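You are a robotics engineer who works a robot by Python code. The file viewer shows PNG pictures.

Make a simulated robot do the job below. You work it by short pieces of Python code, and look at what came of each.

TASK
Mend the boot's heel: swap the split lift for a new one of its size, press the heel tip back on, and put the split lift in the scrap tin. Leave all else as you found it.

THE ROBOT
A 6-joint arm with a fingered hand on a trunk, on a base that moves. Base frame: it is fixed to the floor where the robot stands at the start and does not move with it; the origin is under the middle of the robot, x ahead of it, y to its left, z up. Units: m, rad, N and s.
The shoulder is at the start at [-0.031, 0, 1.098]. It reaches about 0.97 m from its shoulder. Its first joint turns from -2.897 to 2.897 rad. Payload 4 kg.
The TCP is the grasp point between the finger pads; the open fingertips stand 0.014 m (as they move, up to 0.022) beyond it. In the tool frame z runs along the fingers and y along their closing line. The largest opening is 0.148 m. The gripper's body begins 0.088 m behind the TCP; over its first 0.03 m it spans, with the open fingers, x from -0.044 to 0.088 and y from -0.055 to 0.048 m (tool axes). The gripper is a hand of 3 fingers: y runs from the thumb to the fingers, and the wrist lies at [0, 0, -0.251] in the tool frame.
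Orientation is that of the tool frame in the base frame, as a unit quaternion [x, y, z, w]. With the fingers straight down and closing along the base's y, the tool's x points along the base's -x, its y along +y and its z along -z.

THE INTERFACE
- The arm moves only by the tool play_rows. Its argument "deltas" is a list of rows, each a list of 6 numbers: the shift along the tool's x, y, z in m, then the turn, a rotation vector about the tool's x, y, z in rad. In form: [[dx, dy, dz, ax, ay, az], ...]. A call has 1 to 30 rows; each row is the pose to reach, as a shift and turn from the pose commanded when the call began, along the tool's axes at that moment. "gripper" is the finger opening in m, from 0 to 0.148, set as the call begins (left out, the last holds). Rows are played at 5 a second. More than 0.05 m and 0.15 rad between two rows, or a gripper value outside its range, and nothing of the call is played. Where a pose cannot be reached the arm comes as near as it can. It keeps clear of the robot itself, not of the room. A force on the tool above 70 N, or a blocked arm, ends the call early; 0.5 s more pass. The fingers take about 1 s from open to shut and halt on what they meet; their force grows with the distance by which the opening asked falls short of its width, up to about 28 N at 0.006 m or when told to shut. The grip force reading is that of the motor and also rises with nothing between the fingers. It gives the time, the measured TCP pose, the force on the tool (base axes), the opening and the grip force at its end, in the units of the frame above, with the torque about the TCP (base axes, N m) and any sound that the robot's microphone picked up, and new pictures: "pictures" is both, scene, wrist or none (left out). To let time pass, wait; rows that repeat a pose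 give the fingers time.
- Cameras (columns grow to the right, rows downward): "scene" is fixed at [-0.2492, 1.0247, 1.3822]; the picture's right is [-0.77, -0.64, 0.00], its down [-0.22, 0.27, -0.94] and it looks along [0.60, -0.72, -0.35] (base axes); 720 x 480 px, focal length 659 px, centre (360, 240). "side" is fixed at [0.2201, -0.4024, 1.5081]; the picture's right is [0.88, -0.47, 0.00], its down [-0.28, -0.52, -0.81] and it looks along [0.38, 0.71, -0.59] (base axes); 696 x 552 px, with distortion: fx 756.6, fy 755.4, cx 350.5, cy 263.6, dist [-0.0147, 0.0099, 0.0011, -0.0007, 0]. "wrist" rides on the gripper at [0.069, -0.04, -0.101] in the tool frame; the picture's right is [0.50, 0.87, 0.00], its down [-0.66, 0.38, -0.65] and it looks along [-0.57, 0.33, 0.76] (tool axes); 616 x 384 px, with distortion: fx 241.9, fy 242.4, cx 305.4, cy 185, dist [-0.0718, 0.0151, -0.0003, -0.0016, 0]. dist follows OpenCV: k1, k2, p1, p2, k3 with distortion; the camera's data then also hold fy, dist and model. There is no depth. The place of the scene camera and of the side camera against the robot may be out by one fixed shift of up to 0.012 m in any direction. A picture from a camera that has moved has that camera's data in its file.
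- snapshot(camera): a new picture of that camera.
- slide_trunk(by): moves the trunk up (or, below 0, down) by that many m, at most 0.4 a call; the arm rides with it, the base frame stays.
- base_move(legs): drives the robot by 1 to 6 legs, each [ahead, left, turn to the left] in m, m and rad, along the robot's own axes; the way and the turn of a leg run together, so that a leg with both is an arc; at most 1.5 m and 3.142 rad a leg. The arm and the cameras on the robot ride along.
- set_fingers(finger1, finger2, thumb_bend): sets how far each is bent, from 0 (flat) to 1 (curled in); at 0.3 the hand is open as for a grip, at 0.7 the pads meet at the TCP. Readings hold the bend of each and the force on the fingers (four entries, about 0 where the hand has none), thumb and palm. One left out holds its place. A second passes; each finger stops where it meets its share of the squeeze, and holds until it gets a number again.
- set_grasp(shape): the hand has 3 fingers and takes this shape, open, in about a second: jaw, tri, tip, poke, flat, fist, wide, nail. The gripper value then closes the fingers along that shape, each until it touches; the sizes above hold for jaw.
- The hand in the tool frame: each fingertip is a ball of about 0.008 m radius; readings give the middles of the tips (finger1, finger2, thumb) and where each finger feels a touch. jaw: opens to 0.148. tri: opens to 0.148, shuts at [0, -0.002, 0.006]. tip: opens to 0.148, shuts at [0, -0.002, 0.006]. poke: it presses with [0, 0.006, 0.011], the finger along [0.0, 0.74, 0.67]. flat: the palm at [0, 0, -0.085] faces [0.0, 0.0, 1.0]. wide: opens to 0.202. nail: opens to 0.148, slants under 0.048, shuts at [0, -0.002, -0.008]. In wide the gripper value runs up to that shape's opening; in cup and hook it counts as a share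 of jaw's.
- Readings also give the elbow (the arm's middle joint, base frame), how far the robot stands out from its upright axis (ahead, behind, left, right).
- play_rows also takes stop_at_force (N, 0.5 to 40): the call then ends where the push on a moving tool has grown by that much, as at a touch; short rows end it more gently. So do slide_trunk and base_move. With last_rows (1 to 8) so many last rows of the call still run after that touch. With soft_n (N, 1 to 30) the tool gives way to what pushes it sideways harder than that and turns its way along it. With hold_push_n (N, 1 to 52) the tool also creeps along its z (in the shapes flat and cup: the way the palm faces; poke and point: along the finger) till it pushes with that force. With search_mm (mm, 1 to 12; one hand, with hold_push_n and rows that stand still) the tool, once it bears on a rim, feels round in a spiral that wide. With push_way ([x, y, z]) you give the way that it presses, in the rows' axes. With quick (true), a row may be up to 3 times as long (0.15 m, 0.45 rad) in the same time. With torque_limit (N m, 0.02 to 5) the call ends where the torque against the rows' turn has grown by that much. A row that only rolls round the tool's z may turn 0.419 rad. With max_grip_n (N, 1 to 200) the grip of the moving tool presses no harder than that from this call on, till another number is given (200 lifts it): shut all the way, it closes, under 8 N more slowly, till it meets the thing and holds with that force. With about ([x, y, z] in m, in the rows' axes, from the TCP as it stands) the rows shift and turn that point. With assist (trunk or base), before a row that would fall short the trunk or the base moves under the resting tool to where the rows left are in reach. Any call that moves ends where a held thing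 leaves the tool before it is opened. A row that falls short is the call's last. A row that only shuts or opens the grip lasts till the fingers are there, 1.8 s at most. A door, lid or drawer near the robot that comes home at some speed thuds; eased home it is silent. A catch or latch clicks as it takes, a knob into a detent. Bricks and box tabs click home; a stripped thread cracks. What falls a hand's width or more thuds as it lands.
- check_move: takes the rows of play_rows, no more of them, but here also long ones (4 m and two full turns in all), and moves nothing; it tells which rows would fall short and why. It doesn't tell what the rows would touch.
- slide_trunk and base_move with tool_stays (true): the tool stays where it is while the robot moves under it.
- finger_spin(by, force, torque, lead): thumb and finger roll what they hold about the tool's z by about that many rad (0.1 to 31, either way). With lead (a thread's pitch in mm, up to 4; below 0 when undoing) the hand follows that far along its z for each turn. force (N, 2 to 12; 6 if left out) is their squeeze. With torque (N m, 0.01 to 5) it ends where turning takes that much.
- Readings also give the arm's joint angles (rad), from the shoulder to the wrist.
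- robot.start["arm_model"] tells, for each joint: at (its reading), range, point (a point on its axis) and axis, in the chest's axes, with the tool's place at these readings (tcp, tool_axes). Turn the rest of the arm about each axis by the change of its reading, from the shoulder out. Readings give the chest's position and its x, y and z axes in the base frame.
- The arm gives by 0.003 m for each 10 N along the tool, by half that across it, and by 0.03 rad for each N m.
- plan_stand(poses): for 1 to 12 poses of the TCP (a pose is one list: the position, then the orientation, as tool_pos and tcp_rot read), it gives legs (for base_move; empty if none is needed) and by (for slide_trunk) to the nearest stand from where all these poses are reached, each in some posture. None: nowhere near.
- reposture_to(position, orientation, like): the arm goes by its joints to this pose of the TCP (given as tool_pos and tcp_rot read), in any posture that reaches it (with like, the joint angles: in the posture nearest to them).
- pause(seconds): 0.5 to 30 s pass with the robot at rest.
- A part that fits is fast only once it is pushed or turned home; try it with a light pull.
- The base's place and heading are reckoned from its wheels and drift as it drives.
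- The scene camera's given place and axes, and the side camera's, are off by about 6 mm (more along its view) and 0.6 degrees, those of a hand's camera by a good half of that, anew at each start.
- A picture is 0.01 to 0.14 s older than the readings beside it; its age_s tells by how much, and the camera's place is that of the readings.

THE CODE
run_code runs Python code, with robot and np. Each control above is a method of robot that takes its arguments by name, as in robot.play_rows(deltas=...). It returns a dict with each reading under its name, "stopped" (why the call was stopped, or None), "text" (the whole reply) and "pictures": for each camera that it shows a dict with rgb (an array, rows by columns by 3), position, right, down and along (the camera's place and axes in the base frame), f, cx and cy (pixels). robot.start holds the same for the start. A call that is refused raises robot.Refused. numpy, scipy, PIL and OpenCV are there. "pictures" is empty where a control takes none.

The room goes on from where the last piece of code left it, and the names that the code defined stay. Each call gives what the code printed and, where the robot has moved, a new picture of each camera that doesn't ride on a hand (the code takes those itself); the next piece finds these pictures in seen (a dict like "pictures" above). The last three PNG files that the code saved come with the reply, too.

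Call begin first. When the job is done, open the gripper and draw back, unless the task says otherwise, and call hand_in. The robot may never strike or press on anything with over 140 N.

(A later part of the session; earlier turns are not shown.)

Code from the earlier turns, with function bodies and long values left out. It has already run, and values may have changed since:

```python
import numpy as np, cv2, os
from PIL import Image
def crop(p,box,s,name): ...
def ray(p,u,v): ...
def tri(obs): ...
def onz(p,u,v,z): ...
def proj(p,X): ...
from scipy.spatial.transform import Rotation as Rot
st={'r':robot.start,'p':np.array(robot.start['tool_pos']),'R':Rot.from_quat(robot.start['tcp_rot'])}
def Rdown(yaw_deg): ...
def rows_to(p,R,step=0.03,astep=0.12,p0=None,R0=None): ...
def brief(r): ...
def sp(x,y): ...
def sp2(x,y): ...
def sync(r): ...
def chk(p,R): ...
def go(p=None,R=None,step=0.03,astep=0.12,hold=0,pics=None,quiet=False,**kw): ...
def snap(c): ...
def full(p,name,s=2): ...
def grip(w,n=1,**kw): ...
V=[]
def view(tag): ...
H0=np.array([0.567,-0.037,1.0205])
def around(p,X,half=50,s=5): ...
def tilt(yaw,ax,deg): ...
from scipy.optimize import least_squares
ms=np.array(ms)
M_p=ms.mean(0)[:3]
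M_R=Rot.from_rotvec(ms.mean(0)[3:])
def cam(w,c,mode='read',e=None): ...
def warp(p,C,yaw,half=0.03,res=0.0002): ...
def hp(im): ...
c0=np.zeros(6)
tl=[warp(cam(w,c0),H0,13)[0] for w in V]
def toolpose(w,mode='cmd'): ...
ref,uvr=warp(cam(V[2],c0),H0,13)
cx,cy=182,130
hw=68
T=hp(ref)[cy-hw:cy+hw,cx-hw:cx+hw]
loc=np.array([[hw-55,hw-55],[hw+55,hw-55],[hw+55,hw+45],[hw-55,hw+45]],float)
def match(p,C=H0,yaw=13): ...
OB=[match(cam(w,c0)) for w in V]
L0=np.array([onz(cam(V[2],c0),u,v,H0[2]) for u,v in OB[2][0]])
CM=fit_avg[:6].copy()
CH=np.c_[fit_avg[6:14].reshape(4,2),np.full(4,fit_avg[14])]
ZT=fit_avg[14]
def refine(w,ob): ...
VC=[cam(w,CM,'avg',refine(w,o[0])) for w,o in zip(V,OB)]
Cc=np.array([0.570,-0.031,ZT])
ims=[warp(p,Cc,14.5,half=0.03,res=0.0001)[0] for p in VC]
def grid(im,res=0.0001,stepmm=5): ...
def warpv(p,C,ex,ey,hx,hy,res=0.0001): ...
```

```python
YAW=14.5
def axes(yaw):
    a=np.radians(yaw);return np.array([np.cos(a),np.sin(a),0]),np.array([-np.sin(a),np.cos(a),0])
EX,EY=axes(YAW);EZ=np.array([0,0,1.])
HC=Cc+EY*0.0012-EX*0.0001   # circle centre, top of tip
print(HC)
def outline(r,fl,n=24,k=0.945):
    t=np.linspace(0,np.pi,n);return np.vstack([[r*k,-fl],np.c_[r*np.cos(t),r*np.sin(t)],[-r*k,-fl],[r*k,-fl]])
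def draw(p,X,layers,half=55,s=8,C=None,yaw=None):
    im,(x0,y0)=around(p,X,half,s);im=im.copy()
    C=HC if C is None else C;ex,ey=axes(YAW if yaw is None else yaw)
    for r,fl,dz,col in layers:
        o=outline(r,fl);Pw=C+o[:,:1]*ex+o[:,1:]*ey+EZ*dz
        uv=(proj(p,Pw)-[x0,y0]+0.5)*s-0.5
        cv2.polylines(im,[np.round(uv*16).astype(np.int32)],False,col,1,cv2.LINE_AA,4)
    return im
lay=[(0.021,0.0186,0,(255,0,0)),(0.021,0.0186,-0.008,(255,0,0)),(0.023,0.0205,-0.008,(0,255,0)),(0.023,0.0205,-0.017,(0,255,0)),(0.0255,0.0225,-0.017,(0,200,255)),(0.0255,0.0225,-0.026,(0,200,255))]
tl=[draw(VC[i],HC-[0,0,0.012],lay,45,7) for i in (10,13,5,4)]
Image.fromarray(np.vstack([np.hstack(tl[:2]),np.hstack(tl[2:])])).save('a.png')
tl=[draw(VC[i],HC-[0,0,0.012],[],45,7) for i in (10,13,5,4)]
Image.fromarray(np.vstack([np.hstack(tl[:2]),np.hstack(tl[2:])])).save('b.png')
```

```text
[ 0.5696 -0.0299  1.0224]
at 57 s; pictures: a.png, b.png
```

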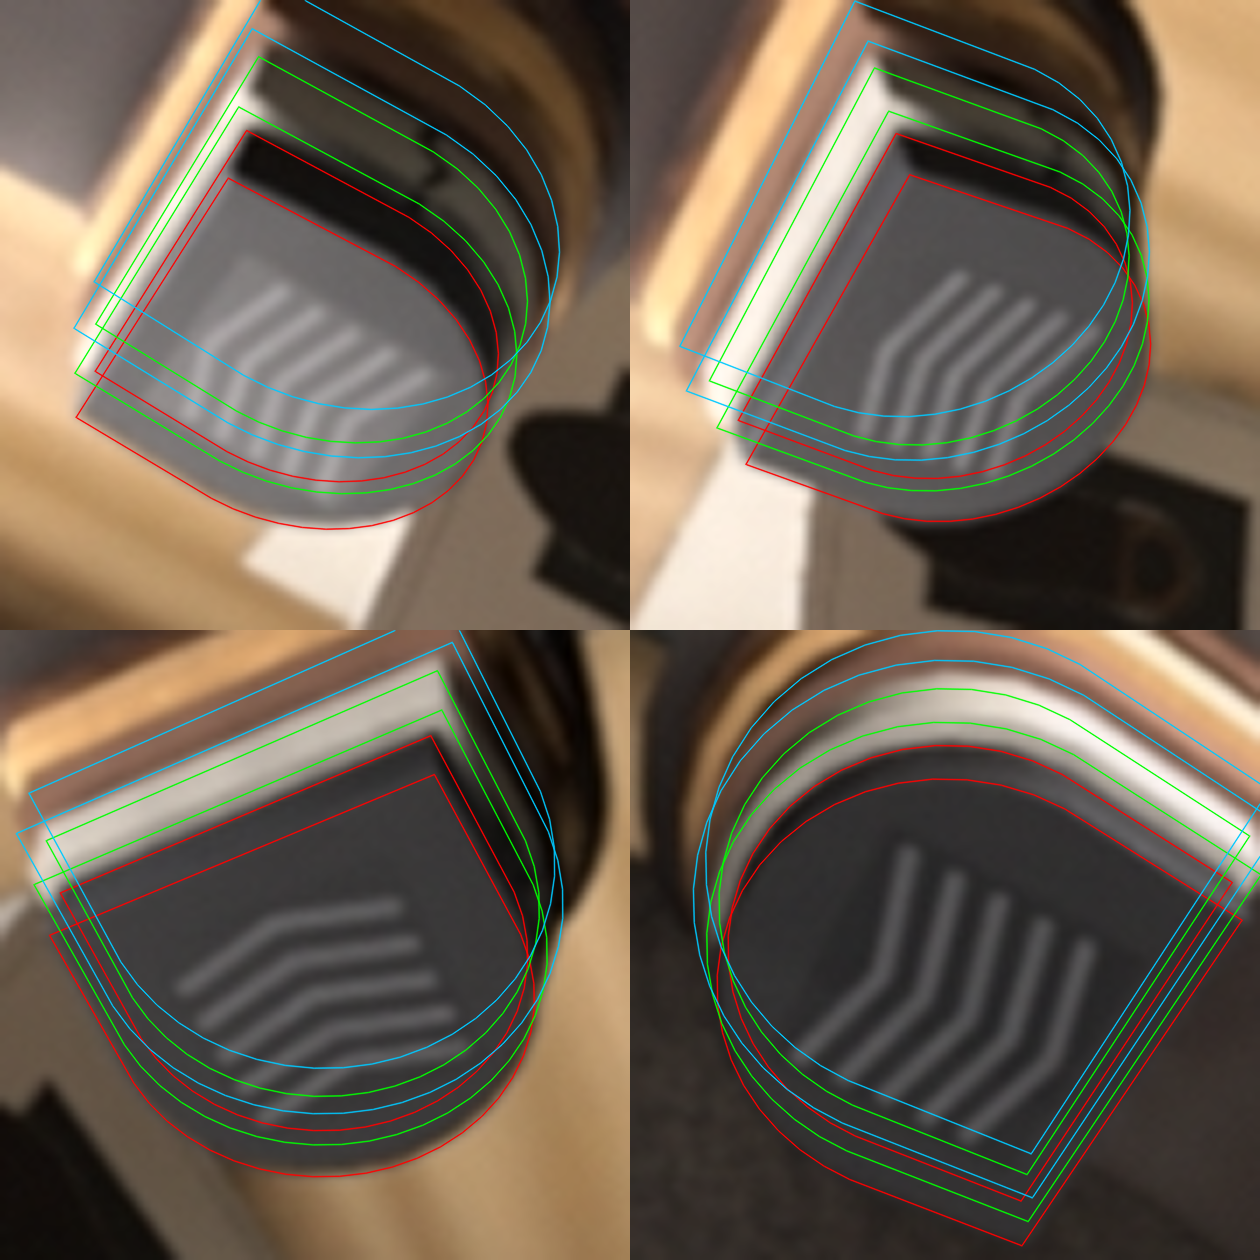

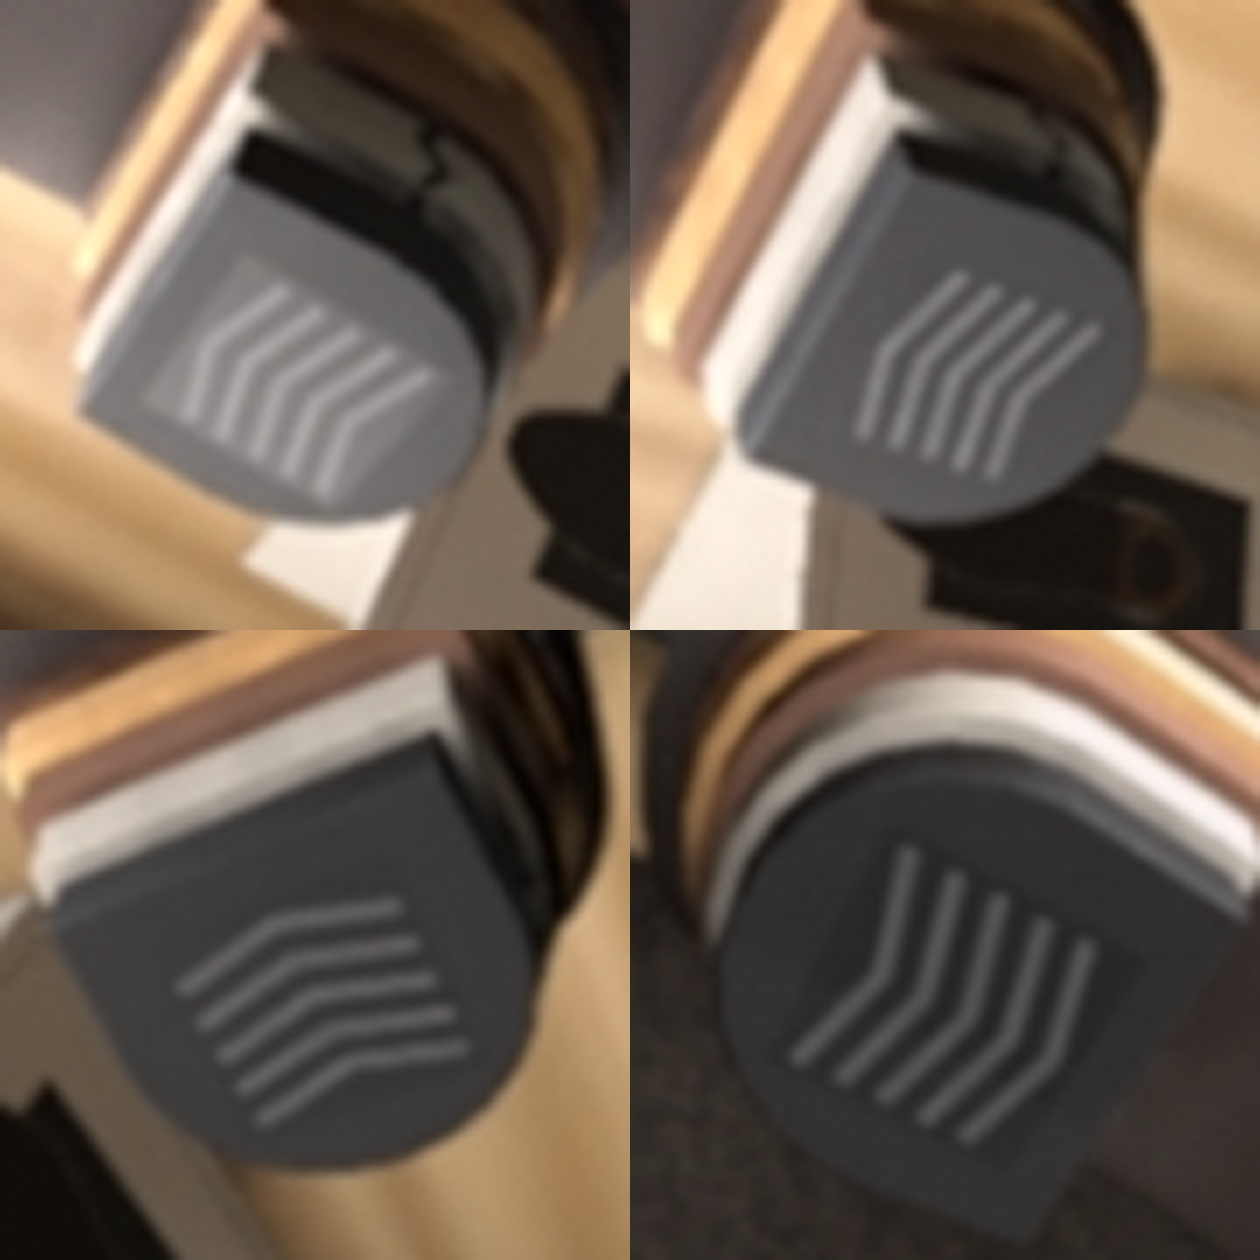

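```python
go((0.566,-0.04,1.12),Rdown(13),quiet=True)
go((0.50,0.24,1.10),Rdown(-17),quiet=True)
go((0.56,0.28,0.99),Rdown(-17),hold=2)
w=view('board');full(w,'a.png',2.5)
go((0.45,0.40,1.0),Rdown(-17),quiet=True)
go((0.47,0.60,0.92),Rdown(-17),hold=2)
w=view('rack0');full(w,'b.png',2.5)
```

```text
pos [0.5598, 0.279, 0.9908] err mm [-0.2 -1.   0.8] rot err deg [-0.1   0.13 -0.14] F [-0.7, 0.2, -0.3] M [0.01, 0.03, -0.01] w 0.1477 g 0.0 ff [0.0, 0.0, 0.0, 0.0, 0.0, 0.0] stop None []
pos [0.468, 0.6002, 0.9212] err mm [-2.   0.2  1.2] rot err deg [-0.1   0.13 -0.14] F [0.2, -0.2, 0.1] M [0.04, 0.01, 0.0] w 0.1477 g 0.1 ff [0.0, 0.0, 0.0, 0.0, 0.1, 0.0] stop None []
at 66 s; pictures: scene, side, a.png, b.png
```

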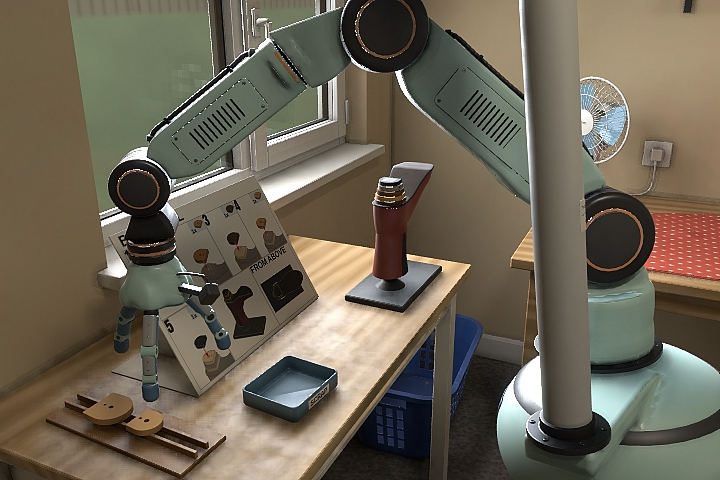

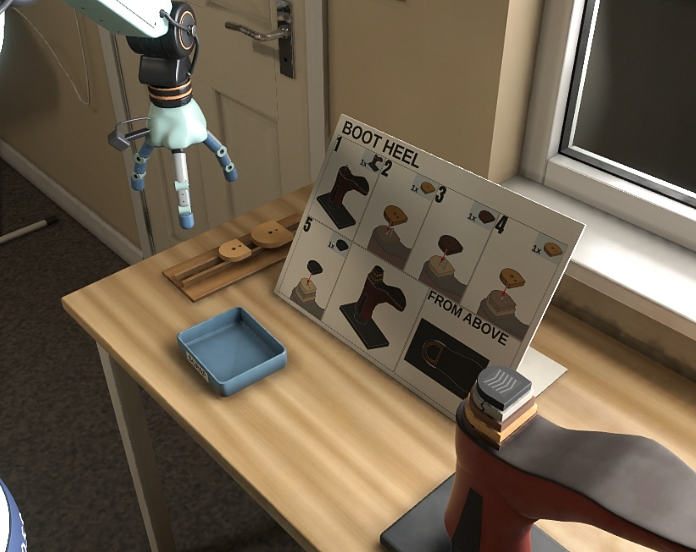

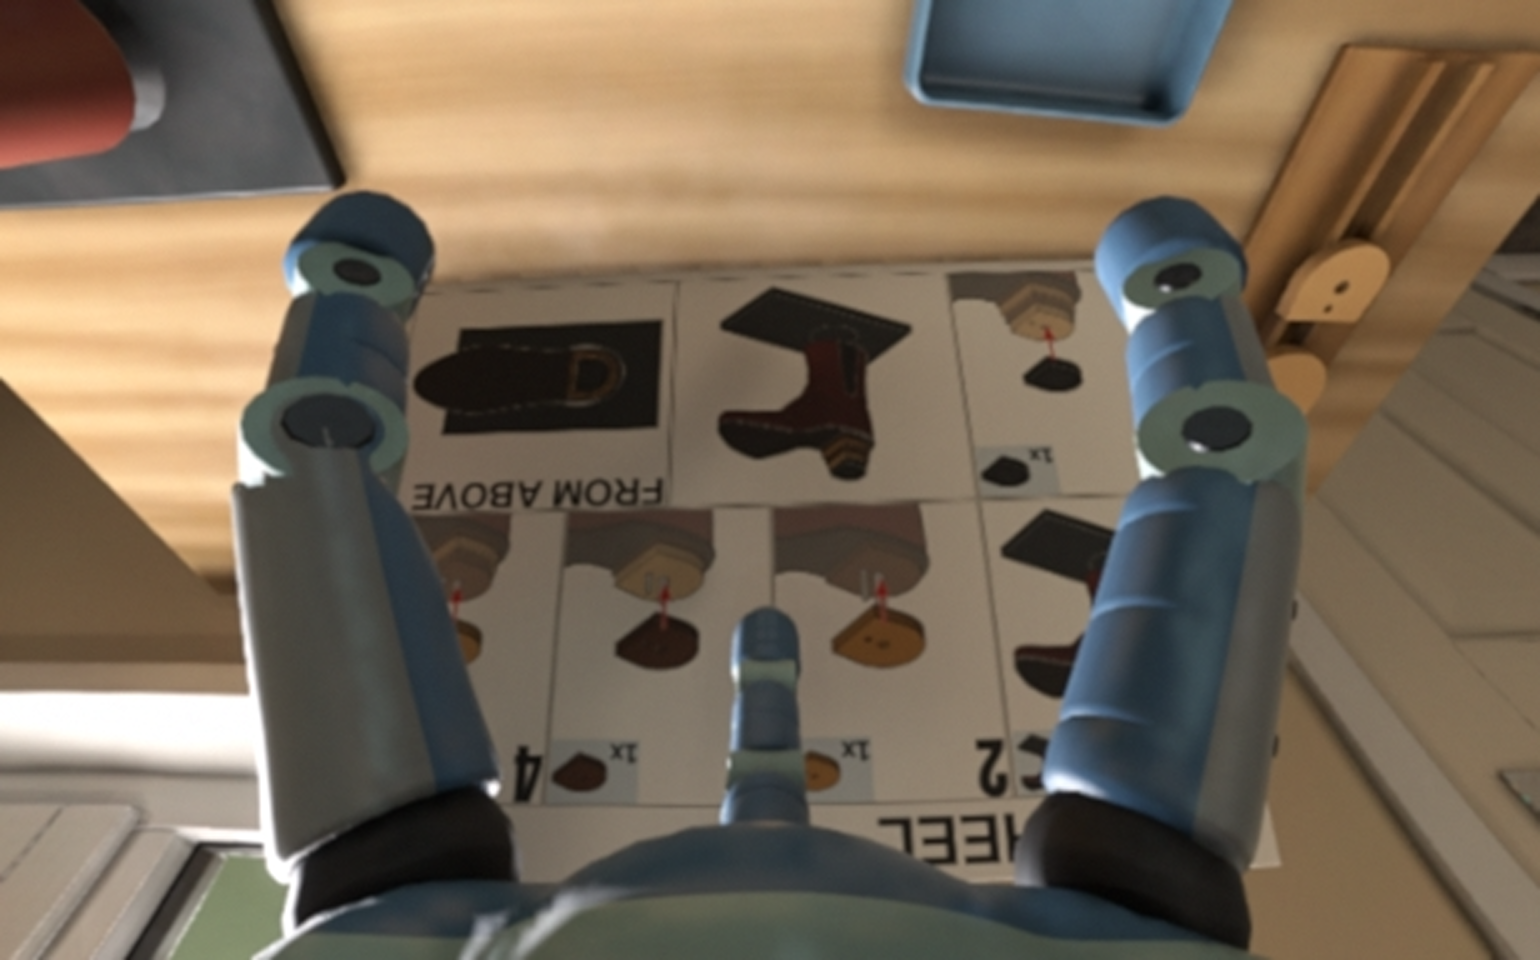

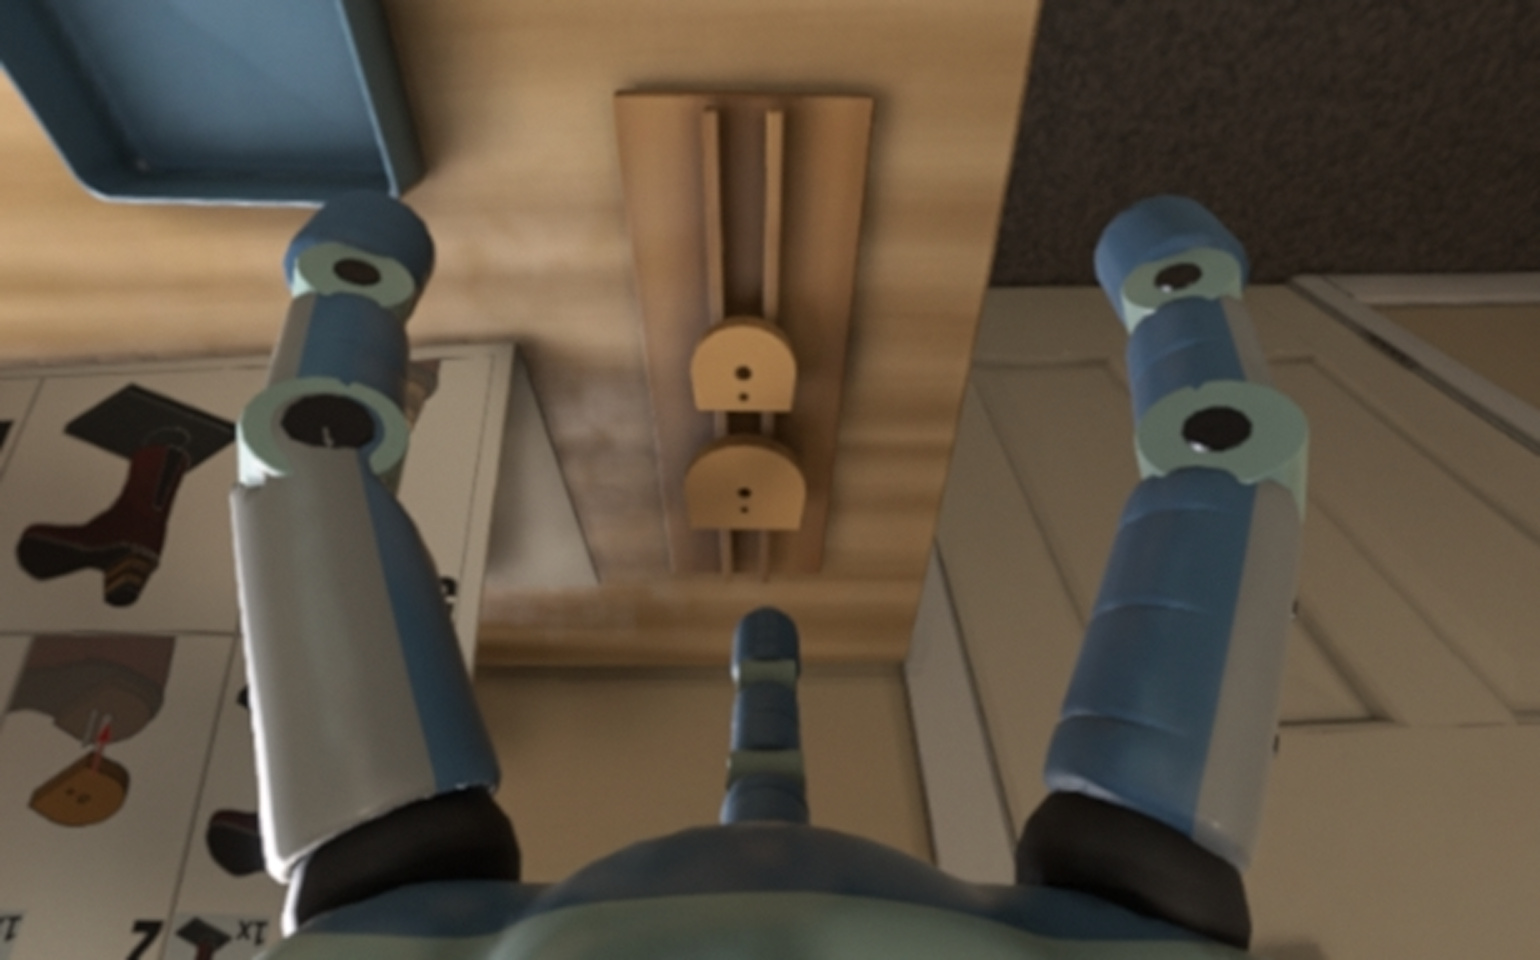

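```python
VR=[V[-1]];tl=[]
r=grip(0.11,2)
LS=np.array([0.533,0.607,0.787])
for p,yaw in [((0.533,0.607,0.88),-17),((0.533,0.607,0.83),-17),((0.533,0.607,0.83),-62),((0.533,0.607,0.83),-107),((0.575,0.625,0.85),-60),((0.47,0.59,0.83),-17)]:
    go(p,Rdown(yaw),hold=2);w=view('rack');VR.append(w);tl.append(around(cam(w,CM,'avg'),LS,80,3)[0])
Image.fromarray(np.vstack([np.hstack(tl[:3]),np.hstack(tl[3:])])).save('a.png')
full(VR[-1],'b.png',2)
```

```text
pos [0.5309, 0.6072, 0.8817] err mm [-2.1  0.2  1.7] rot err deg [-0.1   0.13 -0.14] F [-0.8, -0.4, 0.4] M [-0.01, -0.02, -0.03] w 0.1052 g 0.1 ff [0.0, 0.0, 0.0, 0.0, 0.0, 0.0] stop None []
pos [0.5305, 0.6079, 0.8314] err mm [-2.5  0.9  1.4] rot err deg [-0.1   0.13 -0.14] F [-0.4, 0.5, 0.0] M [0.03, -0.02, -0.01] w 0.1052 g 0.0 ff [0.0, 0.0, 0.0, 0.0, 0.1, 0.0] stop None []
pos [0.5309, 0.608, 0.831] err mm [-2.1  1.   1. ] rot err deg [-0.1   0.06 -0.01] F [0.4, -0.1, 0.0] M [0.03, 0.01, 0.04] w 0.1052 g 0.1 ff [0.1, 0.1, 0.0, 0.0, 0.1, 0.1] stop None []
pos [0.5327, 0.6063, 0.8303] err mm [-0.3 -0.7  0.3] rot err deg [-0.07  0.09  0.01] F [-0.4, 0.1, 0.9] M [0.04, 0.04, 0.0] w 0.1052 g 0.1 ff [0.0, 0.1, 0.0, 0.1, 0.0, 0.0] stop None []
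pos [0.5737, 0.6259, 0.8509] err mm [-1.3  0.9  0.9] rot err deg [0.07 0.36 0.1 ] F [-0.5, 0.2, -0.3] M [0.0, 0.02, -0.02] w 0.1052 g 0.0 ff [0.0, 0.1, 0.0, 0.0, 0.0, 0.0] stop None []
pos [0.4692, 0.5888, 0.8316] err mm [-0.8 -1.2  1.6] rot err deg [0.13 0.1  0.09] F [0.7, 0.2, 0.1] M [0.0, 0.01, 0.0] w 0.1052 g 0.1 ff [0.0, 0.0, 0.1, 0.1, 0.0, 0.1] stop None []
at 78 s; pictures: scene, side, a.png, b.png
```

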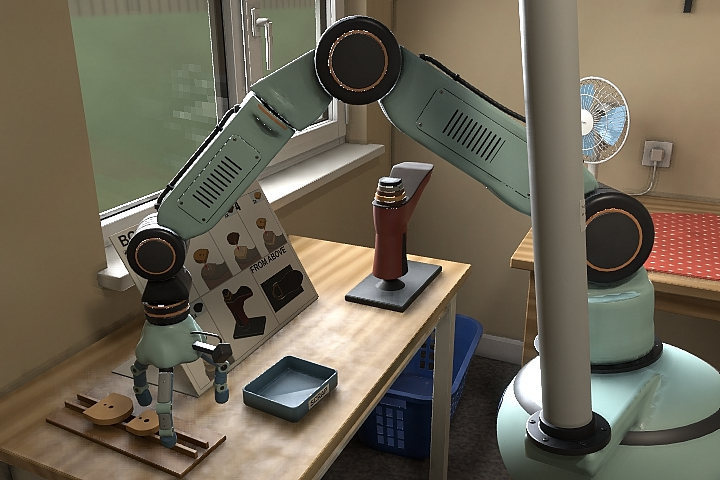

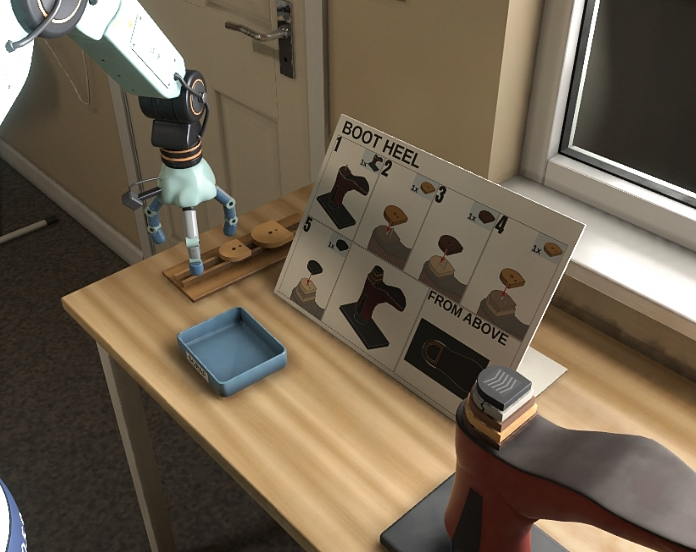

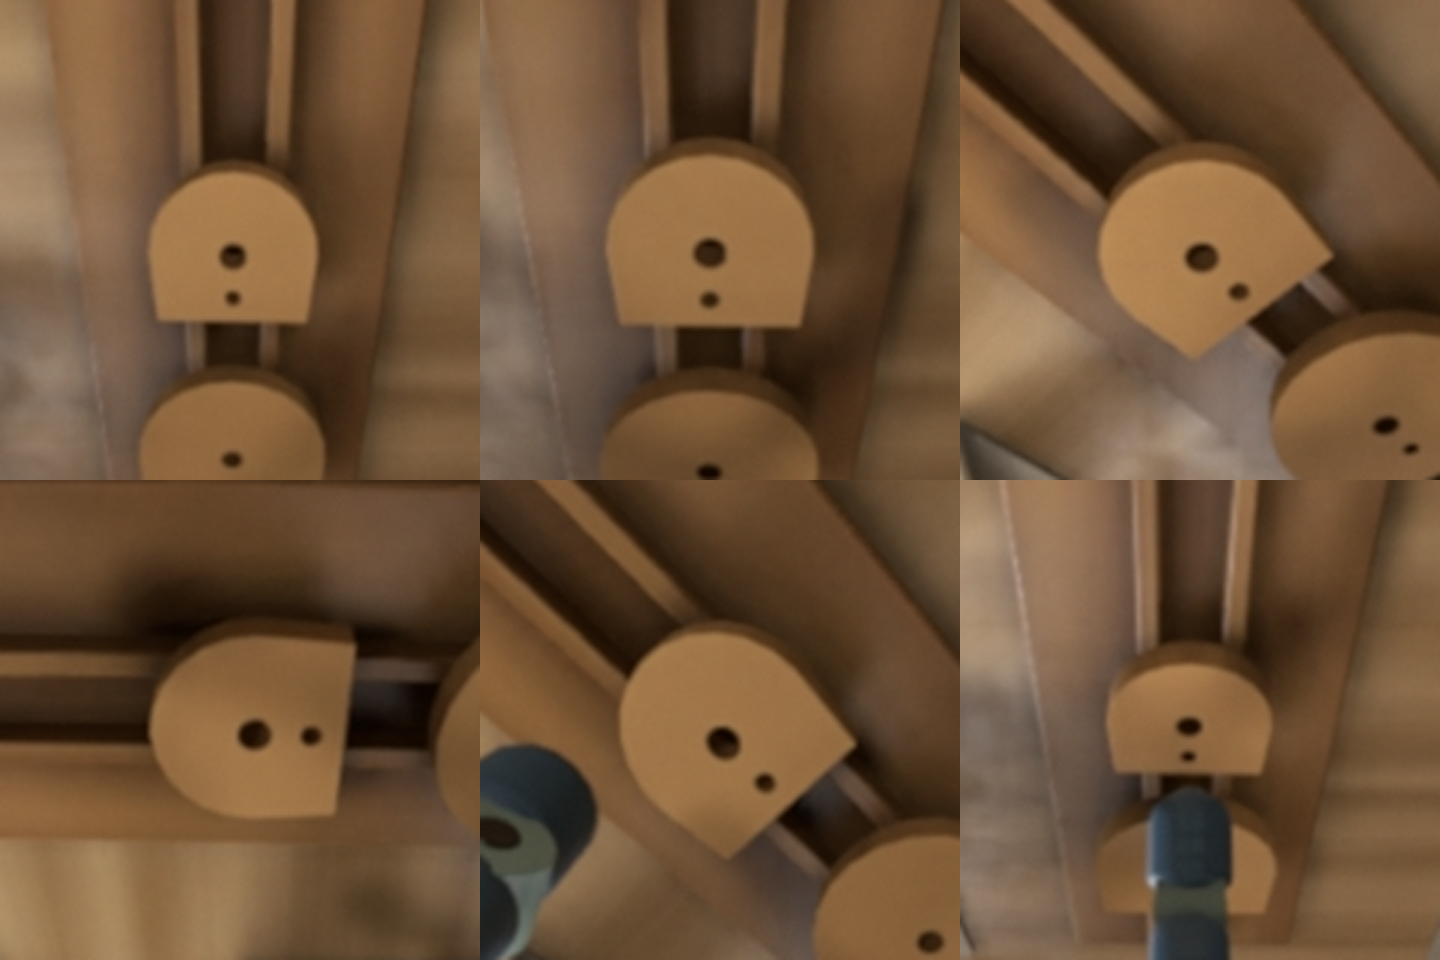

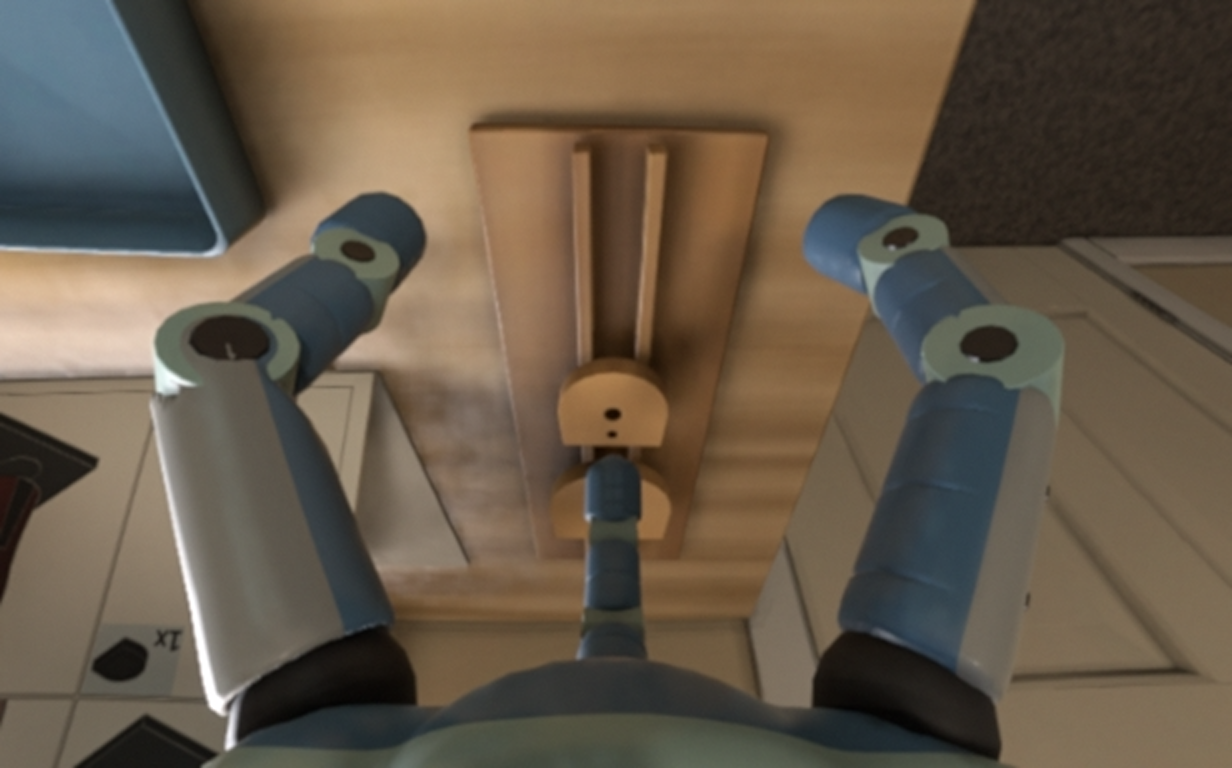

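```python
def blob(p,u,v,rad=7):
    g=p['rgb'][...,0].astype(float)
    for _ in range(3):
        x0,y0=int(round(u))-rad,int(round(v))-rad;sub=g[y0:y0+2*rad+1,x0:x0+2*rad+1]
        yy,xx=np.mgrid[y0:y0+2*rad+1,x0:x0+2*rad+1];m=(xx-u)**2+(yy-v)**2<=rad**2
        hi=np.percentile(sub[m],85);lo=sub[m].min();wgt=np.clip((hi-sub)/(hi-lo)-0.2,0,0.4)*m
        u,v=(wgt*xx).sum()/wgt.sum(),(wgt*yy).sum()/wgt.sum()
    return u,v
RC=[cam(w,CM,'avg') for w in VR[1:]]
def tilepx(p,i,x,y,X=LS,half=80,s=3):
    _,(x0,y0)=around(p,X,half,s);return x0+(x-(i%3)*2*half*s+0.5)/s-0.5,y0+(y-(i//3)*2*half*s+0.5)/s-0.5
big=[(232,256),(709,253),(1201,257),(254,734),(723,743),(1189,726)];sm=[(233,298),(709,299),(1239,292),(311,736),(765,783),(1188,756)]
ob1=[(p,*blob(p,*tilepx(p,i,*big[i]),8)) for i,p in enumerate(RC)];ob2=[(p,*blob(p,*tilepx(p,i,*sm[i]),6)) for i,p in enumerate(RC)]
B1,e1=tri(ob1);B2,e2=tri(ob2);print(B1,e1,B2,e2,np.linalg.norm(B2-B1),np.degrees(np.arctan2(*(B2-B1)[[1,0]])))
RC2=[]
for w,a,b in zip(VR[1:],ob1,ob2):
    f=lambda e:np.r_[(proj(cam(w,CM,'avg',e),np.array([B1,B2]))-np.array([a[1:],b[1:]])).ravel()/0.15,e[:3]/0.0005,e[3:]/0.002]
    RC2.append(cam(w,CM,'avg',least_squares(f,np.zeros(6),x_scale=0.001).x))
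ims=[grid(warp(p,B1,103,half=0.06,res=0.0002)[0],0.0002,5) for p in RC2]
Image.fromarray(np.vstack([np.hstack([ims[i] for i in (1,2)]),np.hstack([ims[i] for i in (3,4)])])).save('a.png')
```

```text
[0.5369 0.6048 0.787 ] [0.0007, 0.0002, 0.0003, 0.0004, 0.0002, 0.0005] [0.5492 0.6078 0.789 ] [0.0002, 0.0007, 0.0008, 0.0006, 0.0004, 0.0016] 0.012814210550771282 13.539012724352244
at 78 s; pictures: a.png
```

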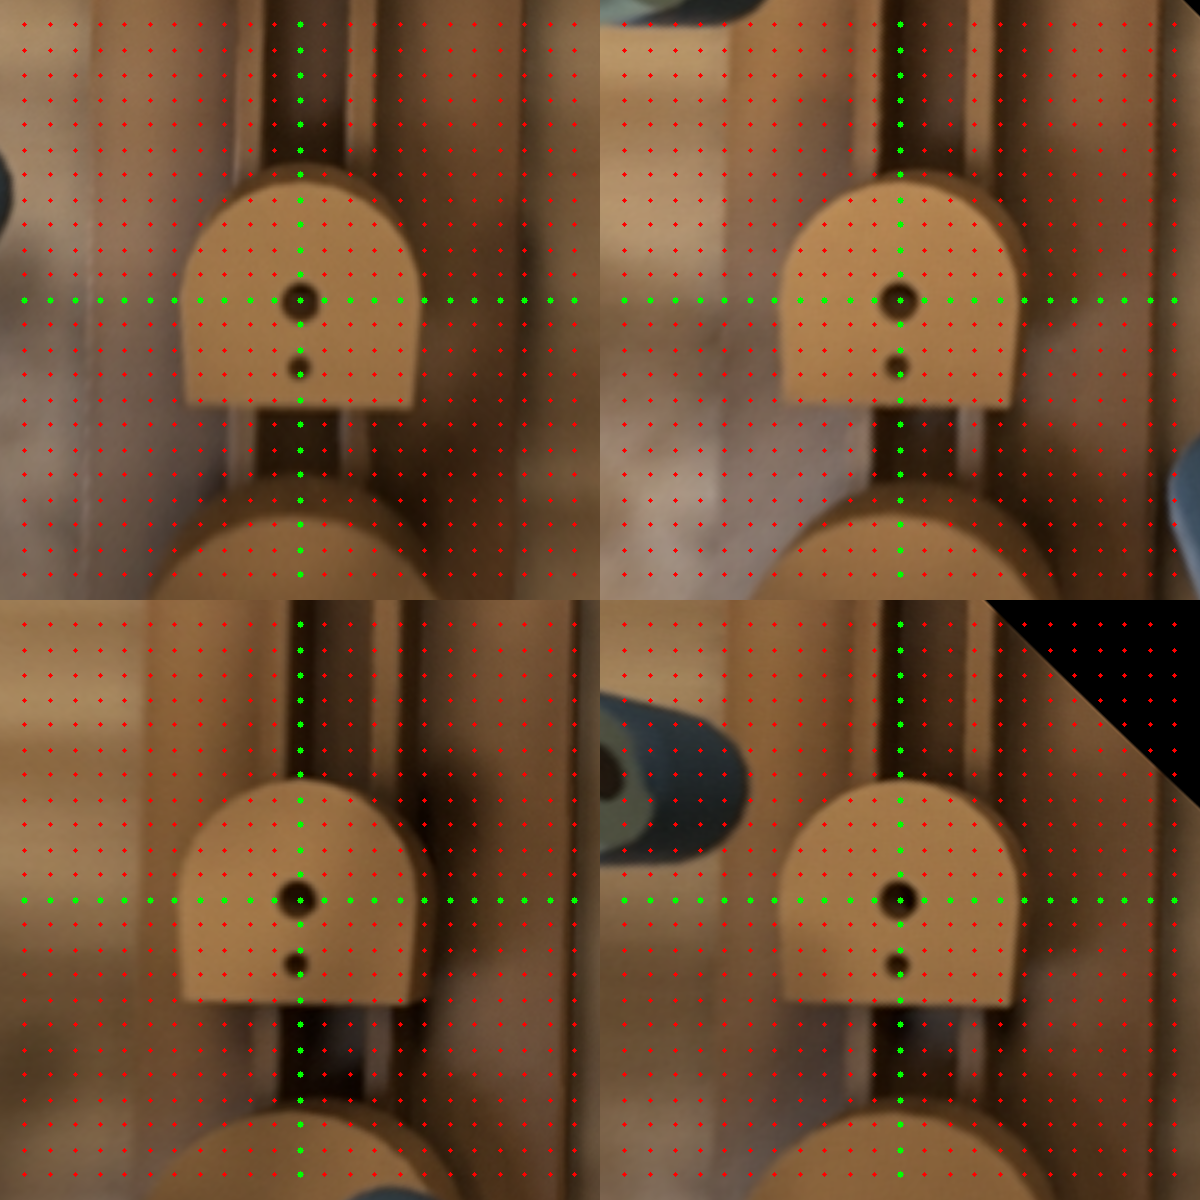

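```python
go((0.45,0.55,0.98),Rdown(-30),quiet=True)
go((0.46,0.20,1.12),Rdown(-70),quiet=True)
YB=YAW-120
G=HC+EY*0.0016
print(chk((G[0],G[1],1.06),Rdown(YB)))
go((G[0],G[1],1.12),Rdown(YB),quiet=True,gripper=0.05)
go((G[0],G[1],1.06),Rdown(YB),hold=1)
r=grip(0.014,3);print(r['fingertips'],r['gripper_width'])
r=go((G[0],G[1],1.042),hold=2);print(r['fingertips']);print(r['text'])
w=view('probe');full(w,'a.png',2);crop(snap('side'),(420,290,590,460),6,'b.png')
```

```text
every row is in reach
fingertips at the last pose, as now bent (base frame): [[0.612, 0.015, 1.054], [0.583, -0.089, 1.054], [0.507, -0.012, 1.054]]
pos [0.5686, -0.0275, 1.0611] err mm [-0.6  0.8  1.1] rot err deg [0.18 0.14 0.23] F [0.4, 0.2, -0.5] M [0.0, -0.03, 0.02] w 0.0499 g 0.1 ff [0.1, 0.1, 0.0, 0.0, 0.0, 0.1] stop None []
[[0.0121, 0.0076, 0.0055], [-0.0126, 0.0081, 0.0059], [0.0004, -0.0147, 0.0064]] 0.0131
pos [0.5676, -0.0284, 1.0415] err mm [-1.6 -0.1 -0.5] rot err deg [ 0.16 -0.02  0.23] F [-1.4, 0.3, 0.6] M [-0.04, 0.02, -0.01] w 0.0135 g 0.0 ff [0.0, 0.1, 0.0, 0.0, 0.1, 0.1] stop None []
[[0.0129, 0.008, 0.0064], [-0.0126, 0.0081, 0.0059], [0.0004, -0.0147, 0.0064]]
clock: 87.8
tool_pos: [0.5676, -0.0284, 1.0415]
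tcp_rot: [0.795, 0.607, 0.001, -0.001]
contact_force: [-1.4, 0.3, 0.6]
mean force: [0.17, 0.04, -0.47]
moment: [-0.04, 0.02, -0.01]
gripper_width: 0.0135
grasp_force: 0.0
shape: tri
bend: [0.66, 0.66, 0.66]
finger forces: [0.0, 0.1, 0.0, 0.0, 0.1, 0.1]
fingertips: [[0.0129, 0.008, 0.0064], [-0.0126, 0.0081, 0.0059], [0.0004, -0.0147, 0.0064]]
joint angles: [0.457, 0.456, 0.0, 1.358, 0.075, 1.19, -0.213]
elbow: [0.2708, 0.1233, 1.3872]
joints allow a turn about the tool's z of: [3.142, -2.793]
trunk travel left (down, up): [-0.25, 0.067]
robot x, y, heading: [0.0728, 0.2097, 0.001]
stands out: [0.546, 0.293, 0.337, 0.297]
chest position: [0.0143, 0.2119, 1.1018]
chest axes: [[0.9881, 0.0007, -0.154], [-0.0007, 1.0, -0.0001], [0.154, 0.0002, 0.9881]]
at 88 s; pictures: scene, side, a.png, b.png
```

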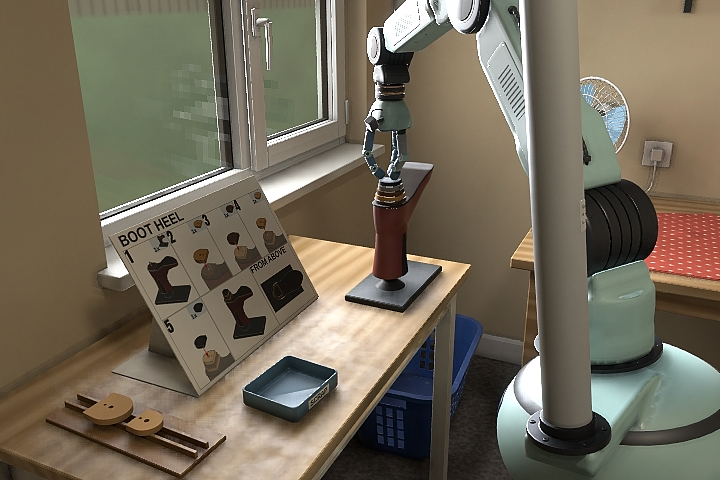

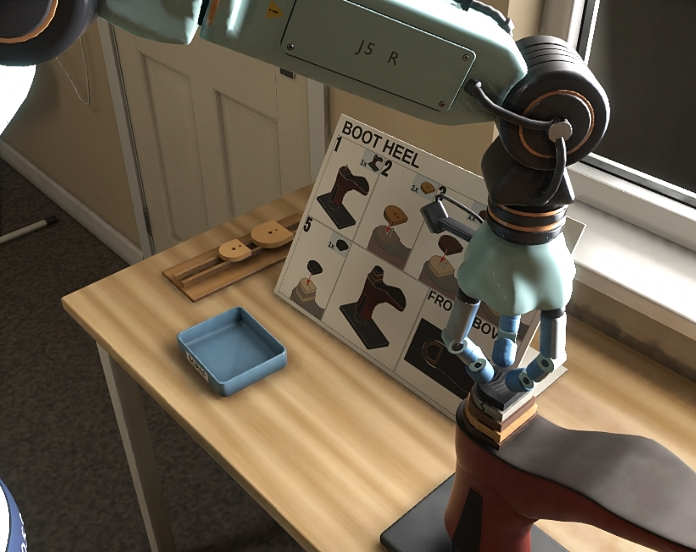

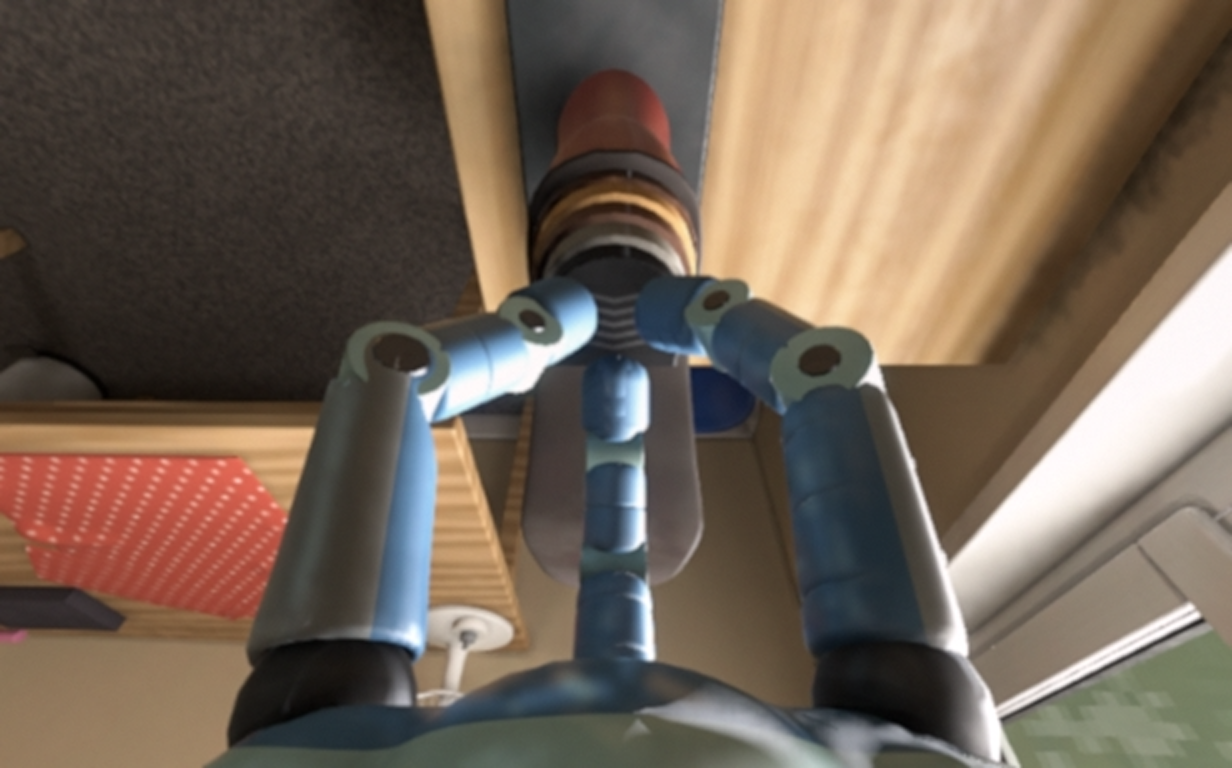

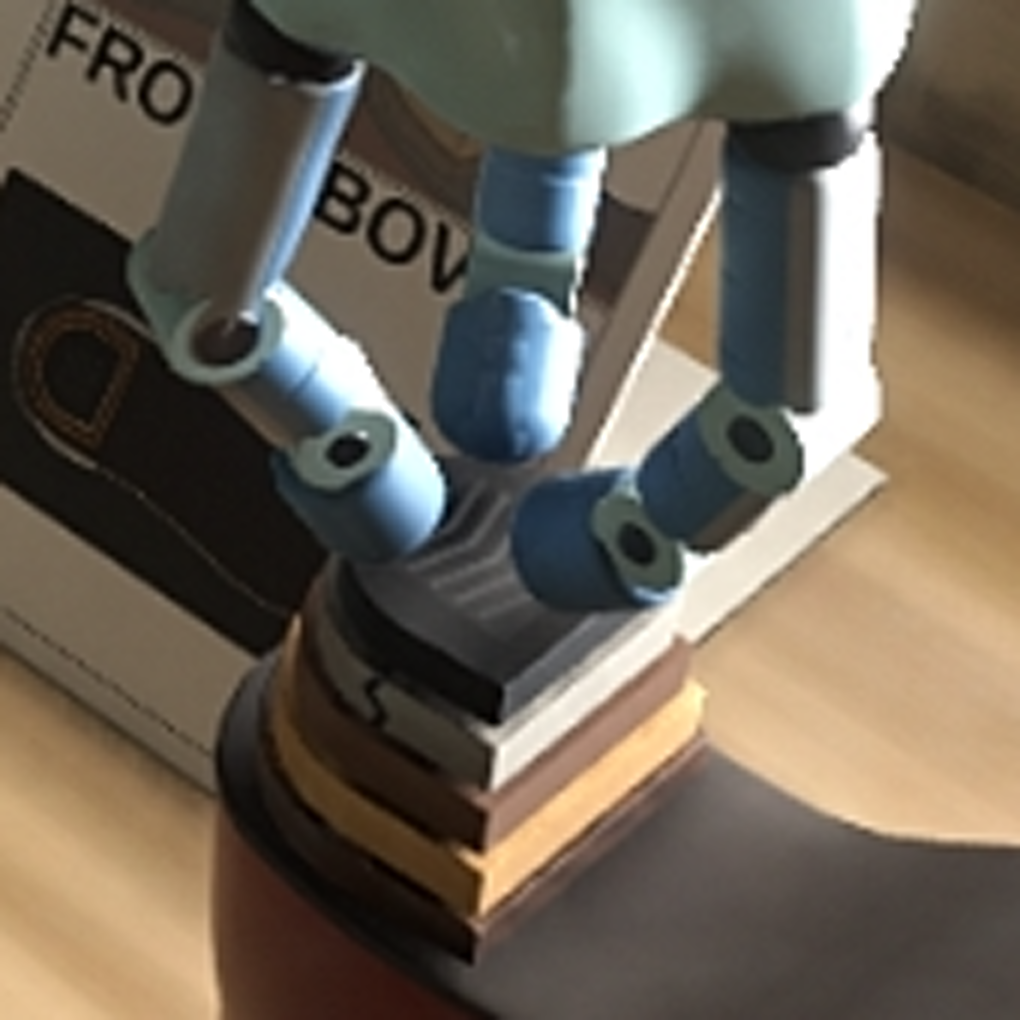

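```python
def mf(r): return np.array(r.get('mean force',r['contact_force']))
def stepto(p,R=None,hold=3,**kw):
    r=go(p,R,hold=hold,quiet=True,**kw)
    print('cmd',np.round(st['p'],4),'meas',r['tool_pos'],'F',mf(r),'M',r['moment'],'ff',r['finger forces'],'w',r['gripper_width'],r['stopped'] or '',[l for l in r['text'].split('\n') if l.split(':')[0] not in KNOWN])
    return r
KNOWN={l.split(':')[0] for l in st['r']['text'].split('\n')}
z=1.040
while z>1.031:
    r=stepto((G[0],G[1],z))
    if mf(r)[2]>4: break
    z-=0.0007
print(r['text'])
r=stepto((G[0],G[1],1.045))
```

```text
cmd [ 0.5692 -0.0283  1.04  ] meas [0.5683, -0.027, 1.0415] F [0.04 0.   0.23] M [0.03, -0.04, 0.01] ff [0.0, 0.0, 0.0, 0.0, 0.0, 0.1] w 0.0135  []
cmd [ 0.5692 -0.0283  1.0393] meas [0.5698, -0.0282, 1.04] F [-0.04 -0.18  0.06] M [-0.03, 0.0, 0.03] ff [0.0, 0.1, 0.0, 0.0, 0.0, 0.1] w 0.0135  []
cmd [ 0.5692 -0.0283  1.0386] meas [0.5698, -0.0282, 1.04] F [-0.02 -0.12  0.17] M [-0.01, 0.01, -0.01] ff [0.0, 0.1, 0.1, 0.1, 0.0, 0.1] w 0.0135  []
cmd [ 0.5692 -0.0283  1.0379] meas [0.5688, -0.0285, 1.0388] F [ 0.05 -0.29  0.58] M [0.04, -0.06, 0.02] ff [0.1, 0.0, 0.0, 0.0, 0.1, 0.0] w 0.0135  []
cmd [ 0.5692 -0.0283  1.0372] meas [0.5688, -0.0285, 1.0383] F [ 0.17 -0.42  1.3 ] M [-0.02, 0.02, 0.01] ff [0.3, 1.1, 0.0, 0.1, 0.1, 0.0] w 0.0135  ['touch: [-, [-0.0116, 0.0056, 0.0151], -]']
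cmd [ 0.5692 -0.0283  1.0365] meas [0.5696, -0.0281, 1.0368] F [0.08 0.07 2.14] M [0.0, 0.0, 0.01] ff [0.5, 1.9, 0.0, 0.0, 0.0, 0.0] w 0.0141  ['touch: [[0.0102, 0.0085, 0.0151], [-0.0125, 0.0052, 0.0145], -]']
cmd [ 0.5692 -0.0283  1.0358] meas [0.5692, -0.0284, 1.0365] F [1.5  0.23 4.83] M [0.01, -0.03, -0.02] ff [1.4, 1.6, 0.1, 0.0, 1.0, 0.0] w 0.0138  ['touch: [[0.01, 0.0095, 0.0154], [-0.0108, 0.006, 0.0149], [-0.0042, -0.0158, 0.0151]]']
clock: 94.3
tool_pos: [0.5692, -0.0284, 1.0365]
tcp_rot: [0.795, 0.607, 0.002, -0.001]
contact_force: [1.4, 0.4, 2.9]
mean force: [1.5, 0.23, 4.83]
moment: [0.01, -0.03, -0.02]
gripper_width: 0.0138
grasp_force: 0.1
shape: tri
bend: [0.66, 0.67, 0.66]
finger forces: [1.4, 1.6, 0.1, 0.0, 1.0, 0.0]
fingertips: [[0.0129, 0.008, 0.0064], [-0.0127, 0.0067, 0.0056], [0.0004, -0.0147, 0.0064]]
touch: [[0.01, 0.0095, 0.0154], [-0.0108, 0.006, 0.0149], [-0.0042, -0.0158, 0.0151]]
joint angles: [0.459, 0.461, 0.0, 1.365, 0.077, 1.178, -0.216]
elbow: [0.2692, 0.1204, 1.3831]
joints allow a turn about the tool's z of: [3.142, -2.793]
trunk travel left (down, up): [-0.25, 0.067]
robot x, y, heading: [0.0728, 0.2097, 0.001]
stands out: [0.546, 0.293, 0.337, 0.299]
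chest position: [0.0144, 0.212, 1.1018]
chest axes: [[0.9881, 0.0007, -0.1541], [-0.0007, 1.0, -0.0002], [0.1541, 0.0003, 0.9881]]
cmd [ 0.5692 -0.0283  1.045 ] meas [0.5681, -0.0269, 1.044] F [-0.14 -0.21  0.23] M [0.0, -0.03, 0.03] ff [0.0, 0.0, 0.0, 0.0, 0.0, 0.0] w 0.0146  []
at 96 s; pictures: scene, side
```

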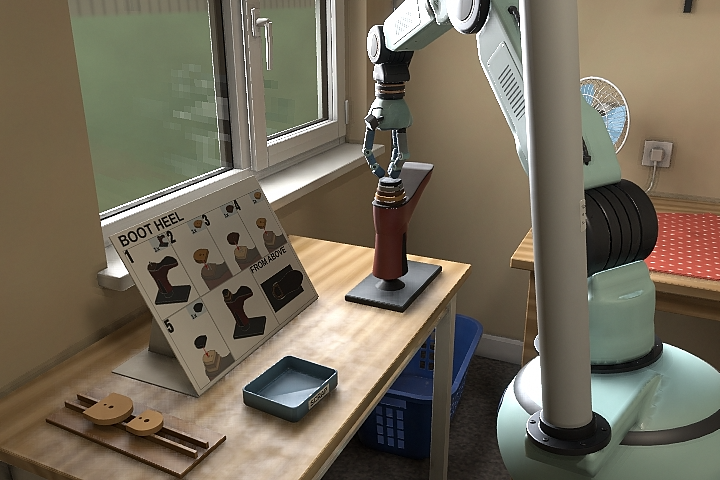

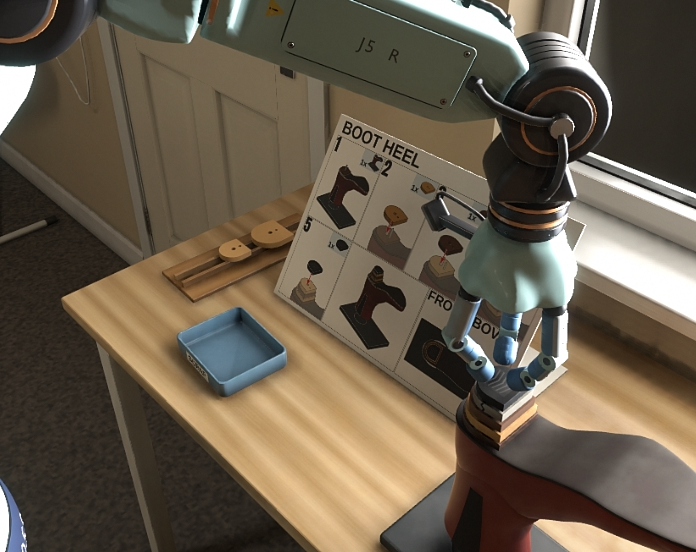

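```python
ZT=1.0225
def touches(r):
    t=r.get('touch')
    print('tips',r['fingertips'],'r',np.round(np.hypot(*np.array(r['fingertips']).T[:2])*1000,1),'w',r['gripper_width'],'g',r['grasp_force'],'ff',r['finger forces'],'F',mf(r),'M',r['moment'])
    if t is not None:
        out=[]
        for q in t:
            try: q=np.array(q,float);out.append('r%.1f zt%.1f zw%.4f'%(np.hypot(q[0],q[1])*1000,q[2]*1000,st['p'][2]-q[2]))
            except Exception: out.append('-')
        print('  touch',t,out)
r=grip(0.06,3)
r=stepto((G[0],G[1],1.0262),step=0.006)
w=view('pre');pre_side=snap('side')
im=draw(cam(w,CM,'cmd'),HC,lay[:3],70,6);Image.fromarray(im).save('a.png');crop(pre_side,(420,290,590,460),6,'b.png')
touches(r)
```

```text
cmd [ 0.5692 -0.0283  1.0262] meas [0.5684, -0.027, 1.0273] F [ 0.1  -0.14 -0.01] M [0.01, -0.02, 0.01] ff [0.0, 0.0, 0.0, 0.1, 0.1, 0.1] w 0.0595  []
tips [[0.0323, 0.0195, 0.0067], [-0.033, 0.0187, 0.0058], [-0.0007, -0.0376, 0.0063]] r [37.7 37.9 37.6] w 0.0595 g 0.1 ff [0.0, 0.0, 0.0, 0.1, 0.1, 0.1] F [ 0.1  -0.14 -0.01] M [0.01, -0.02, 0.01]
at 98 s; pictures: scene, side, a.png, b.png
```

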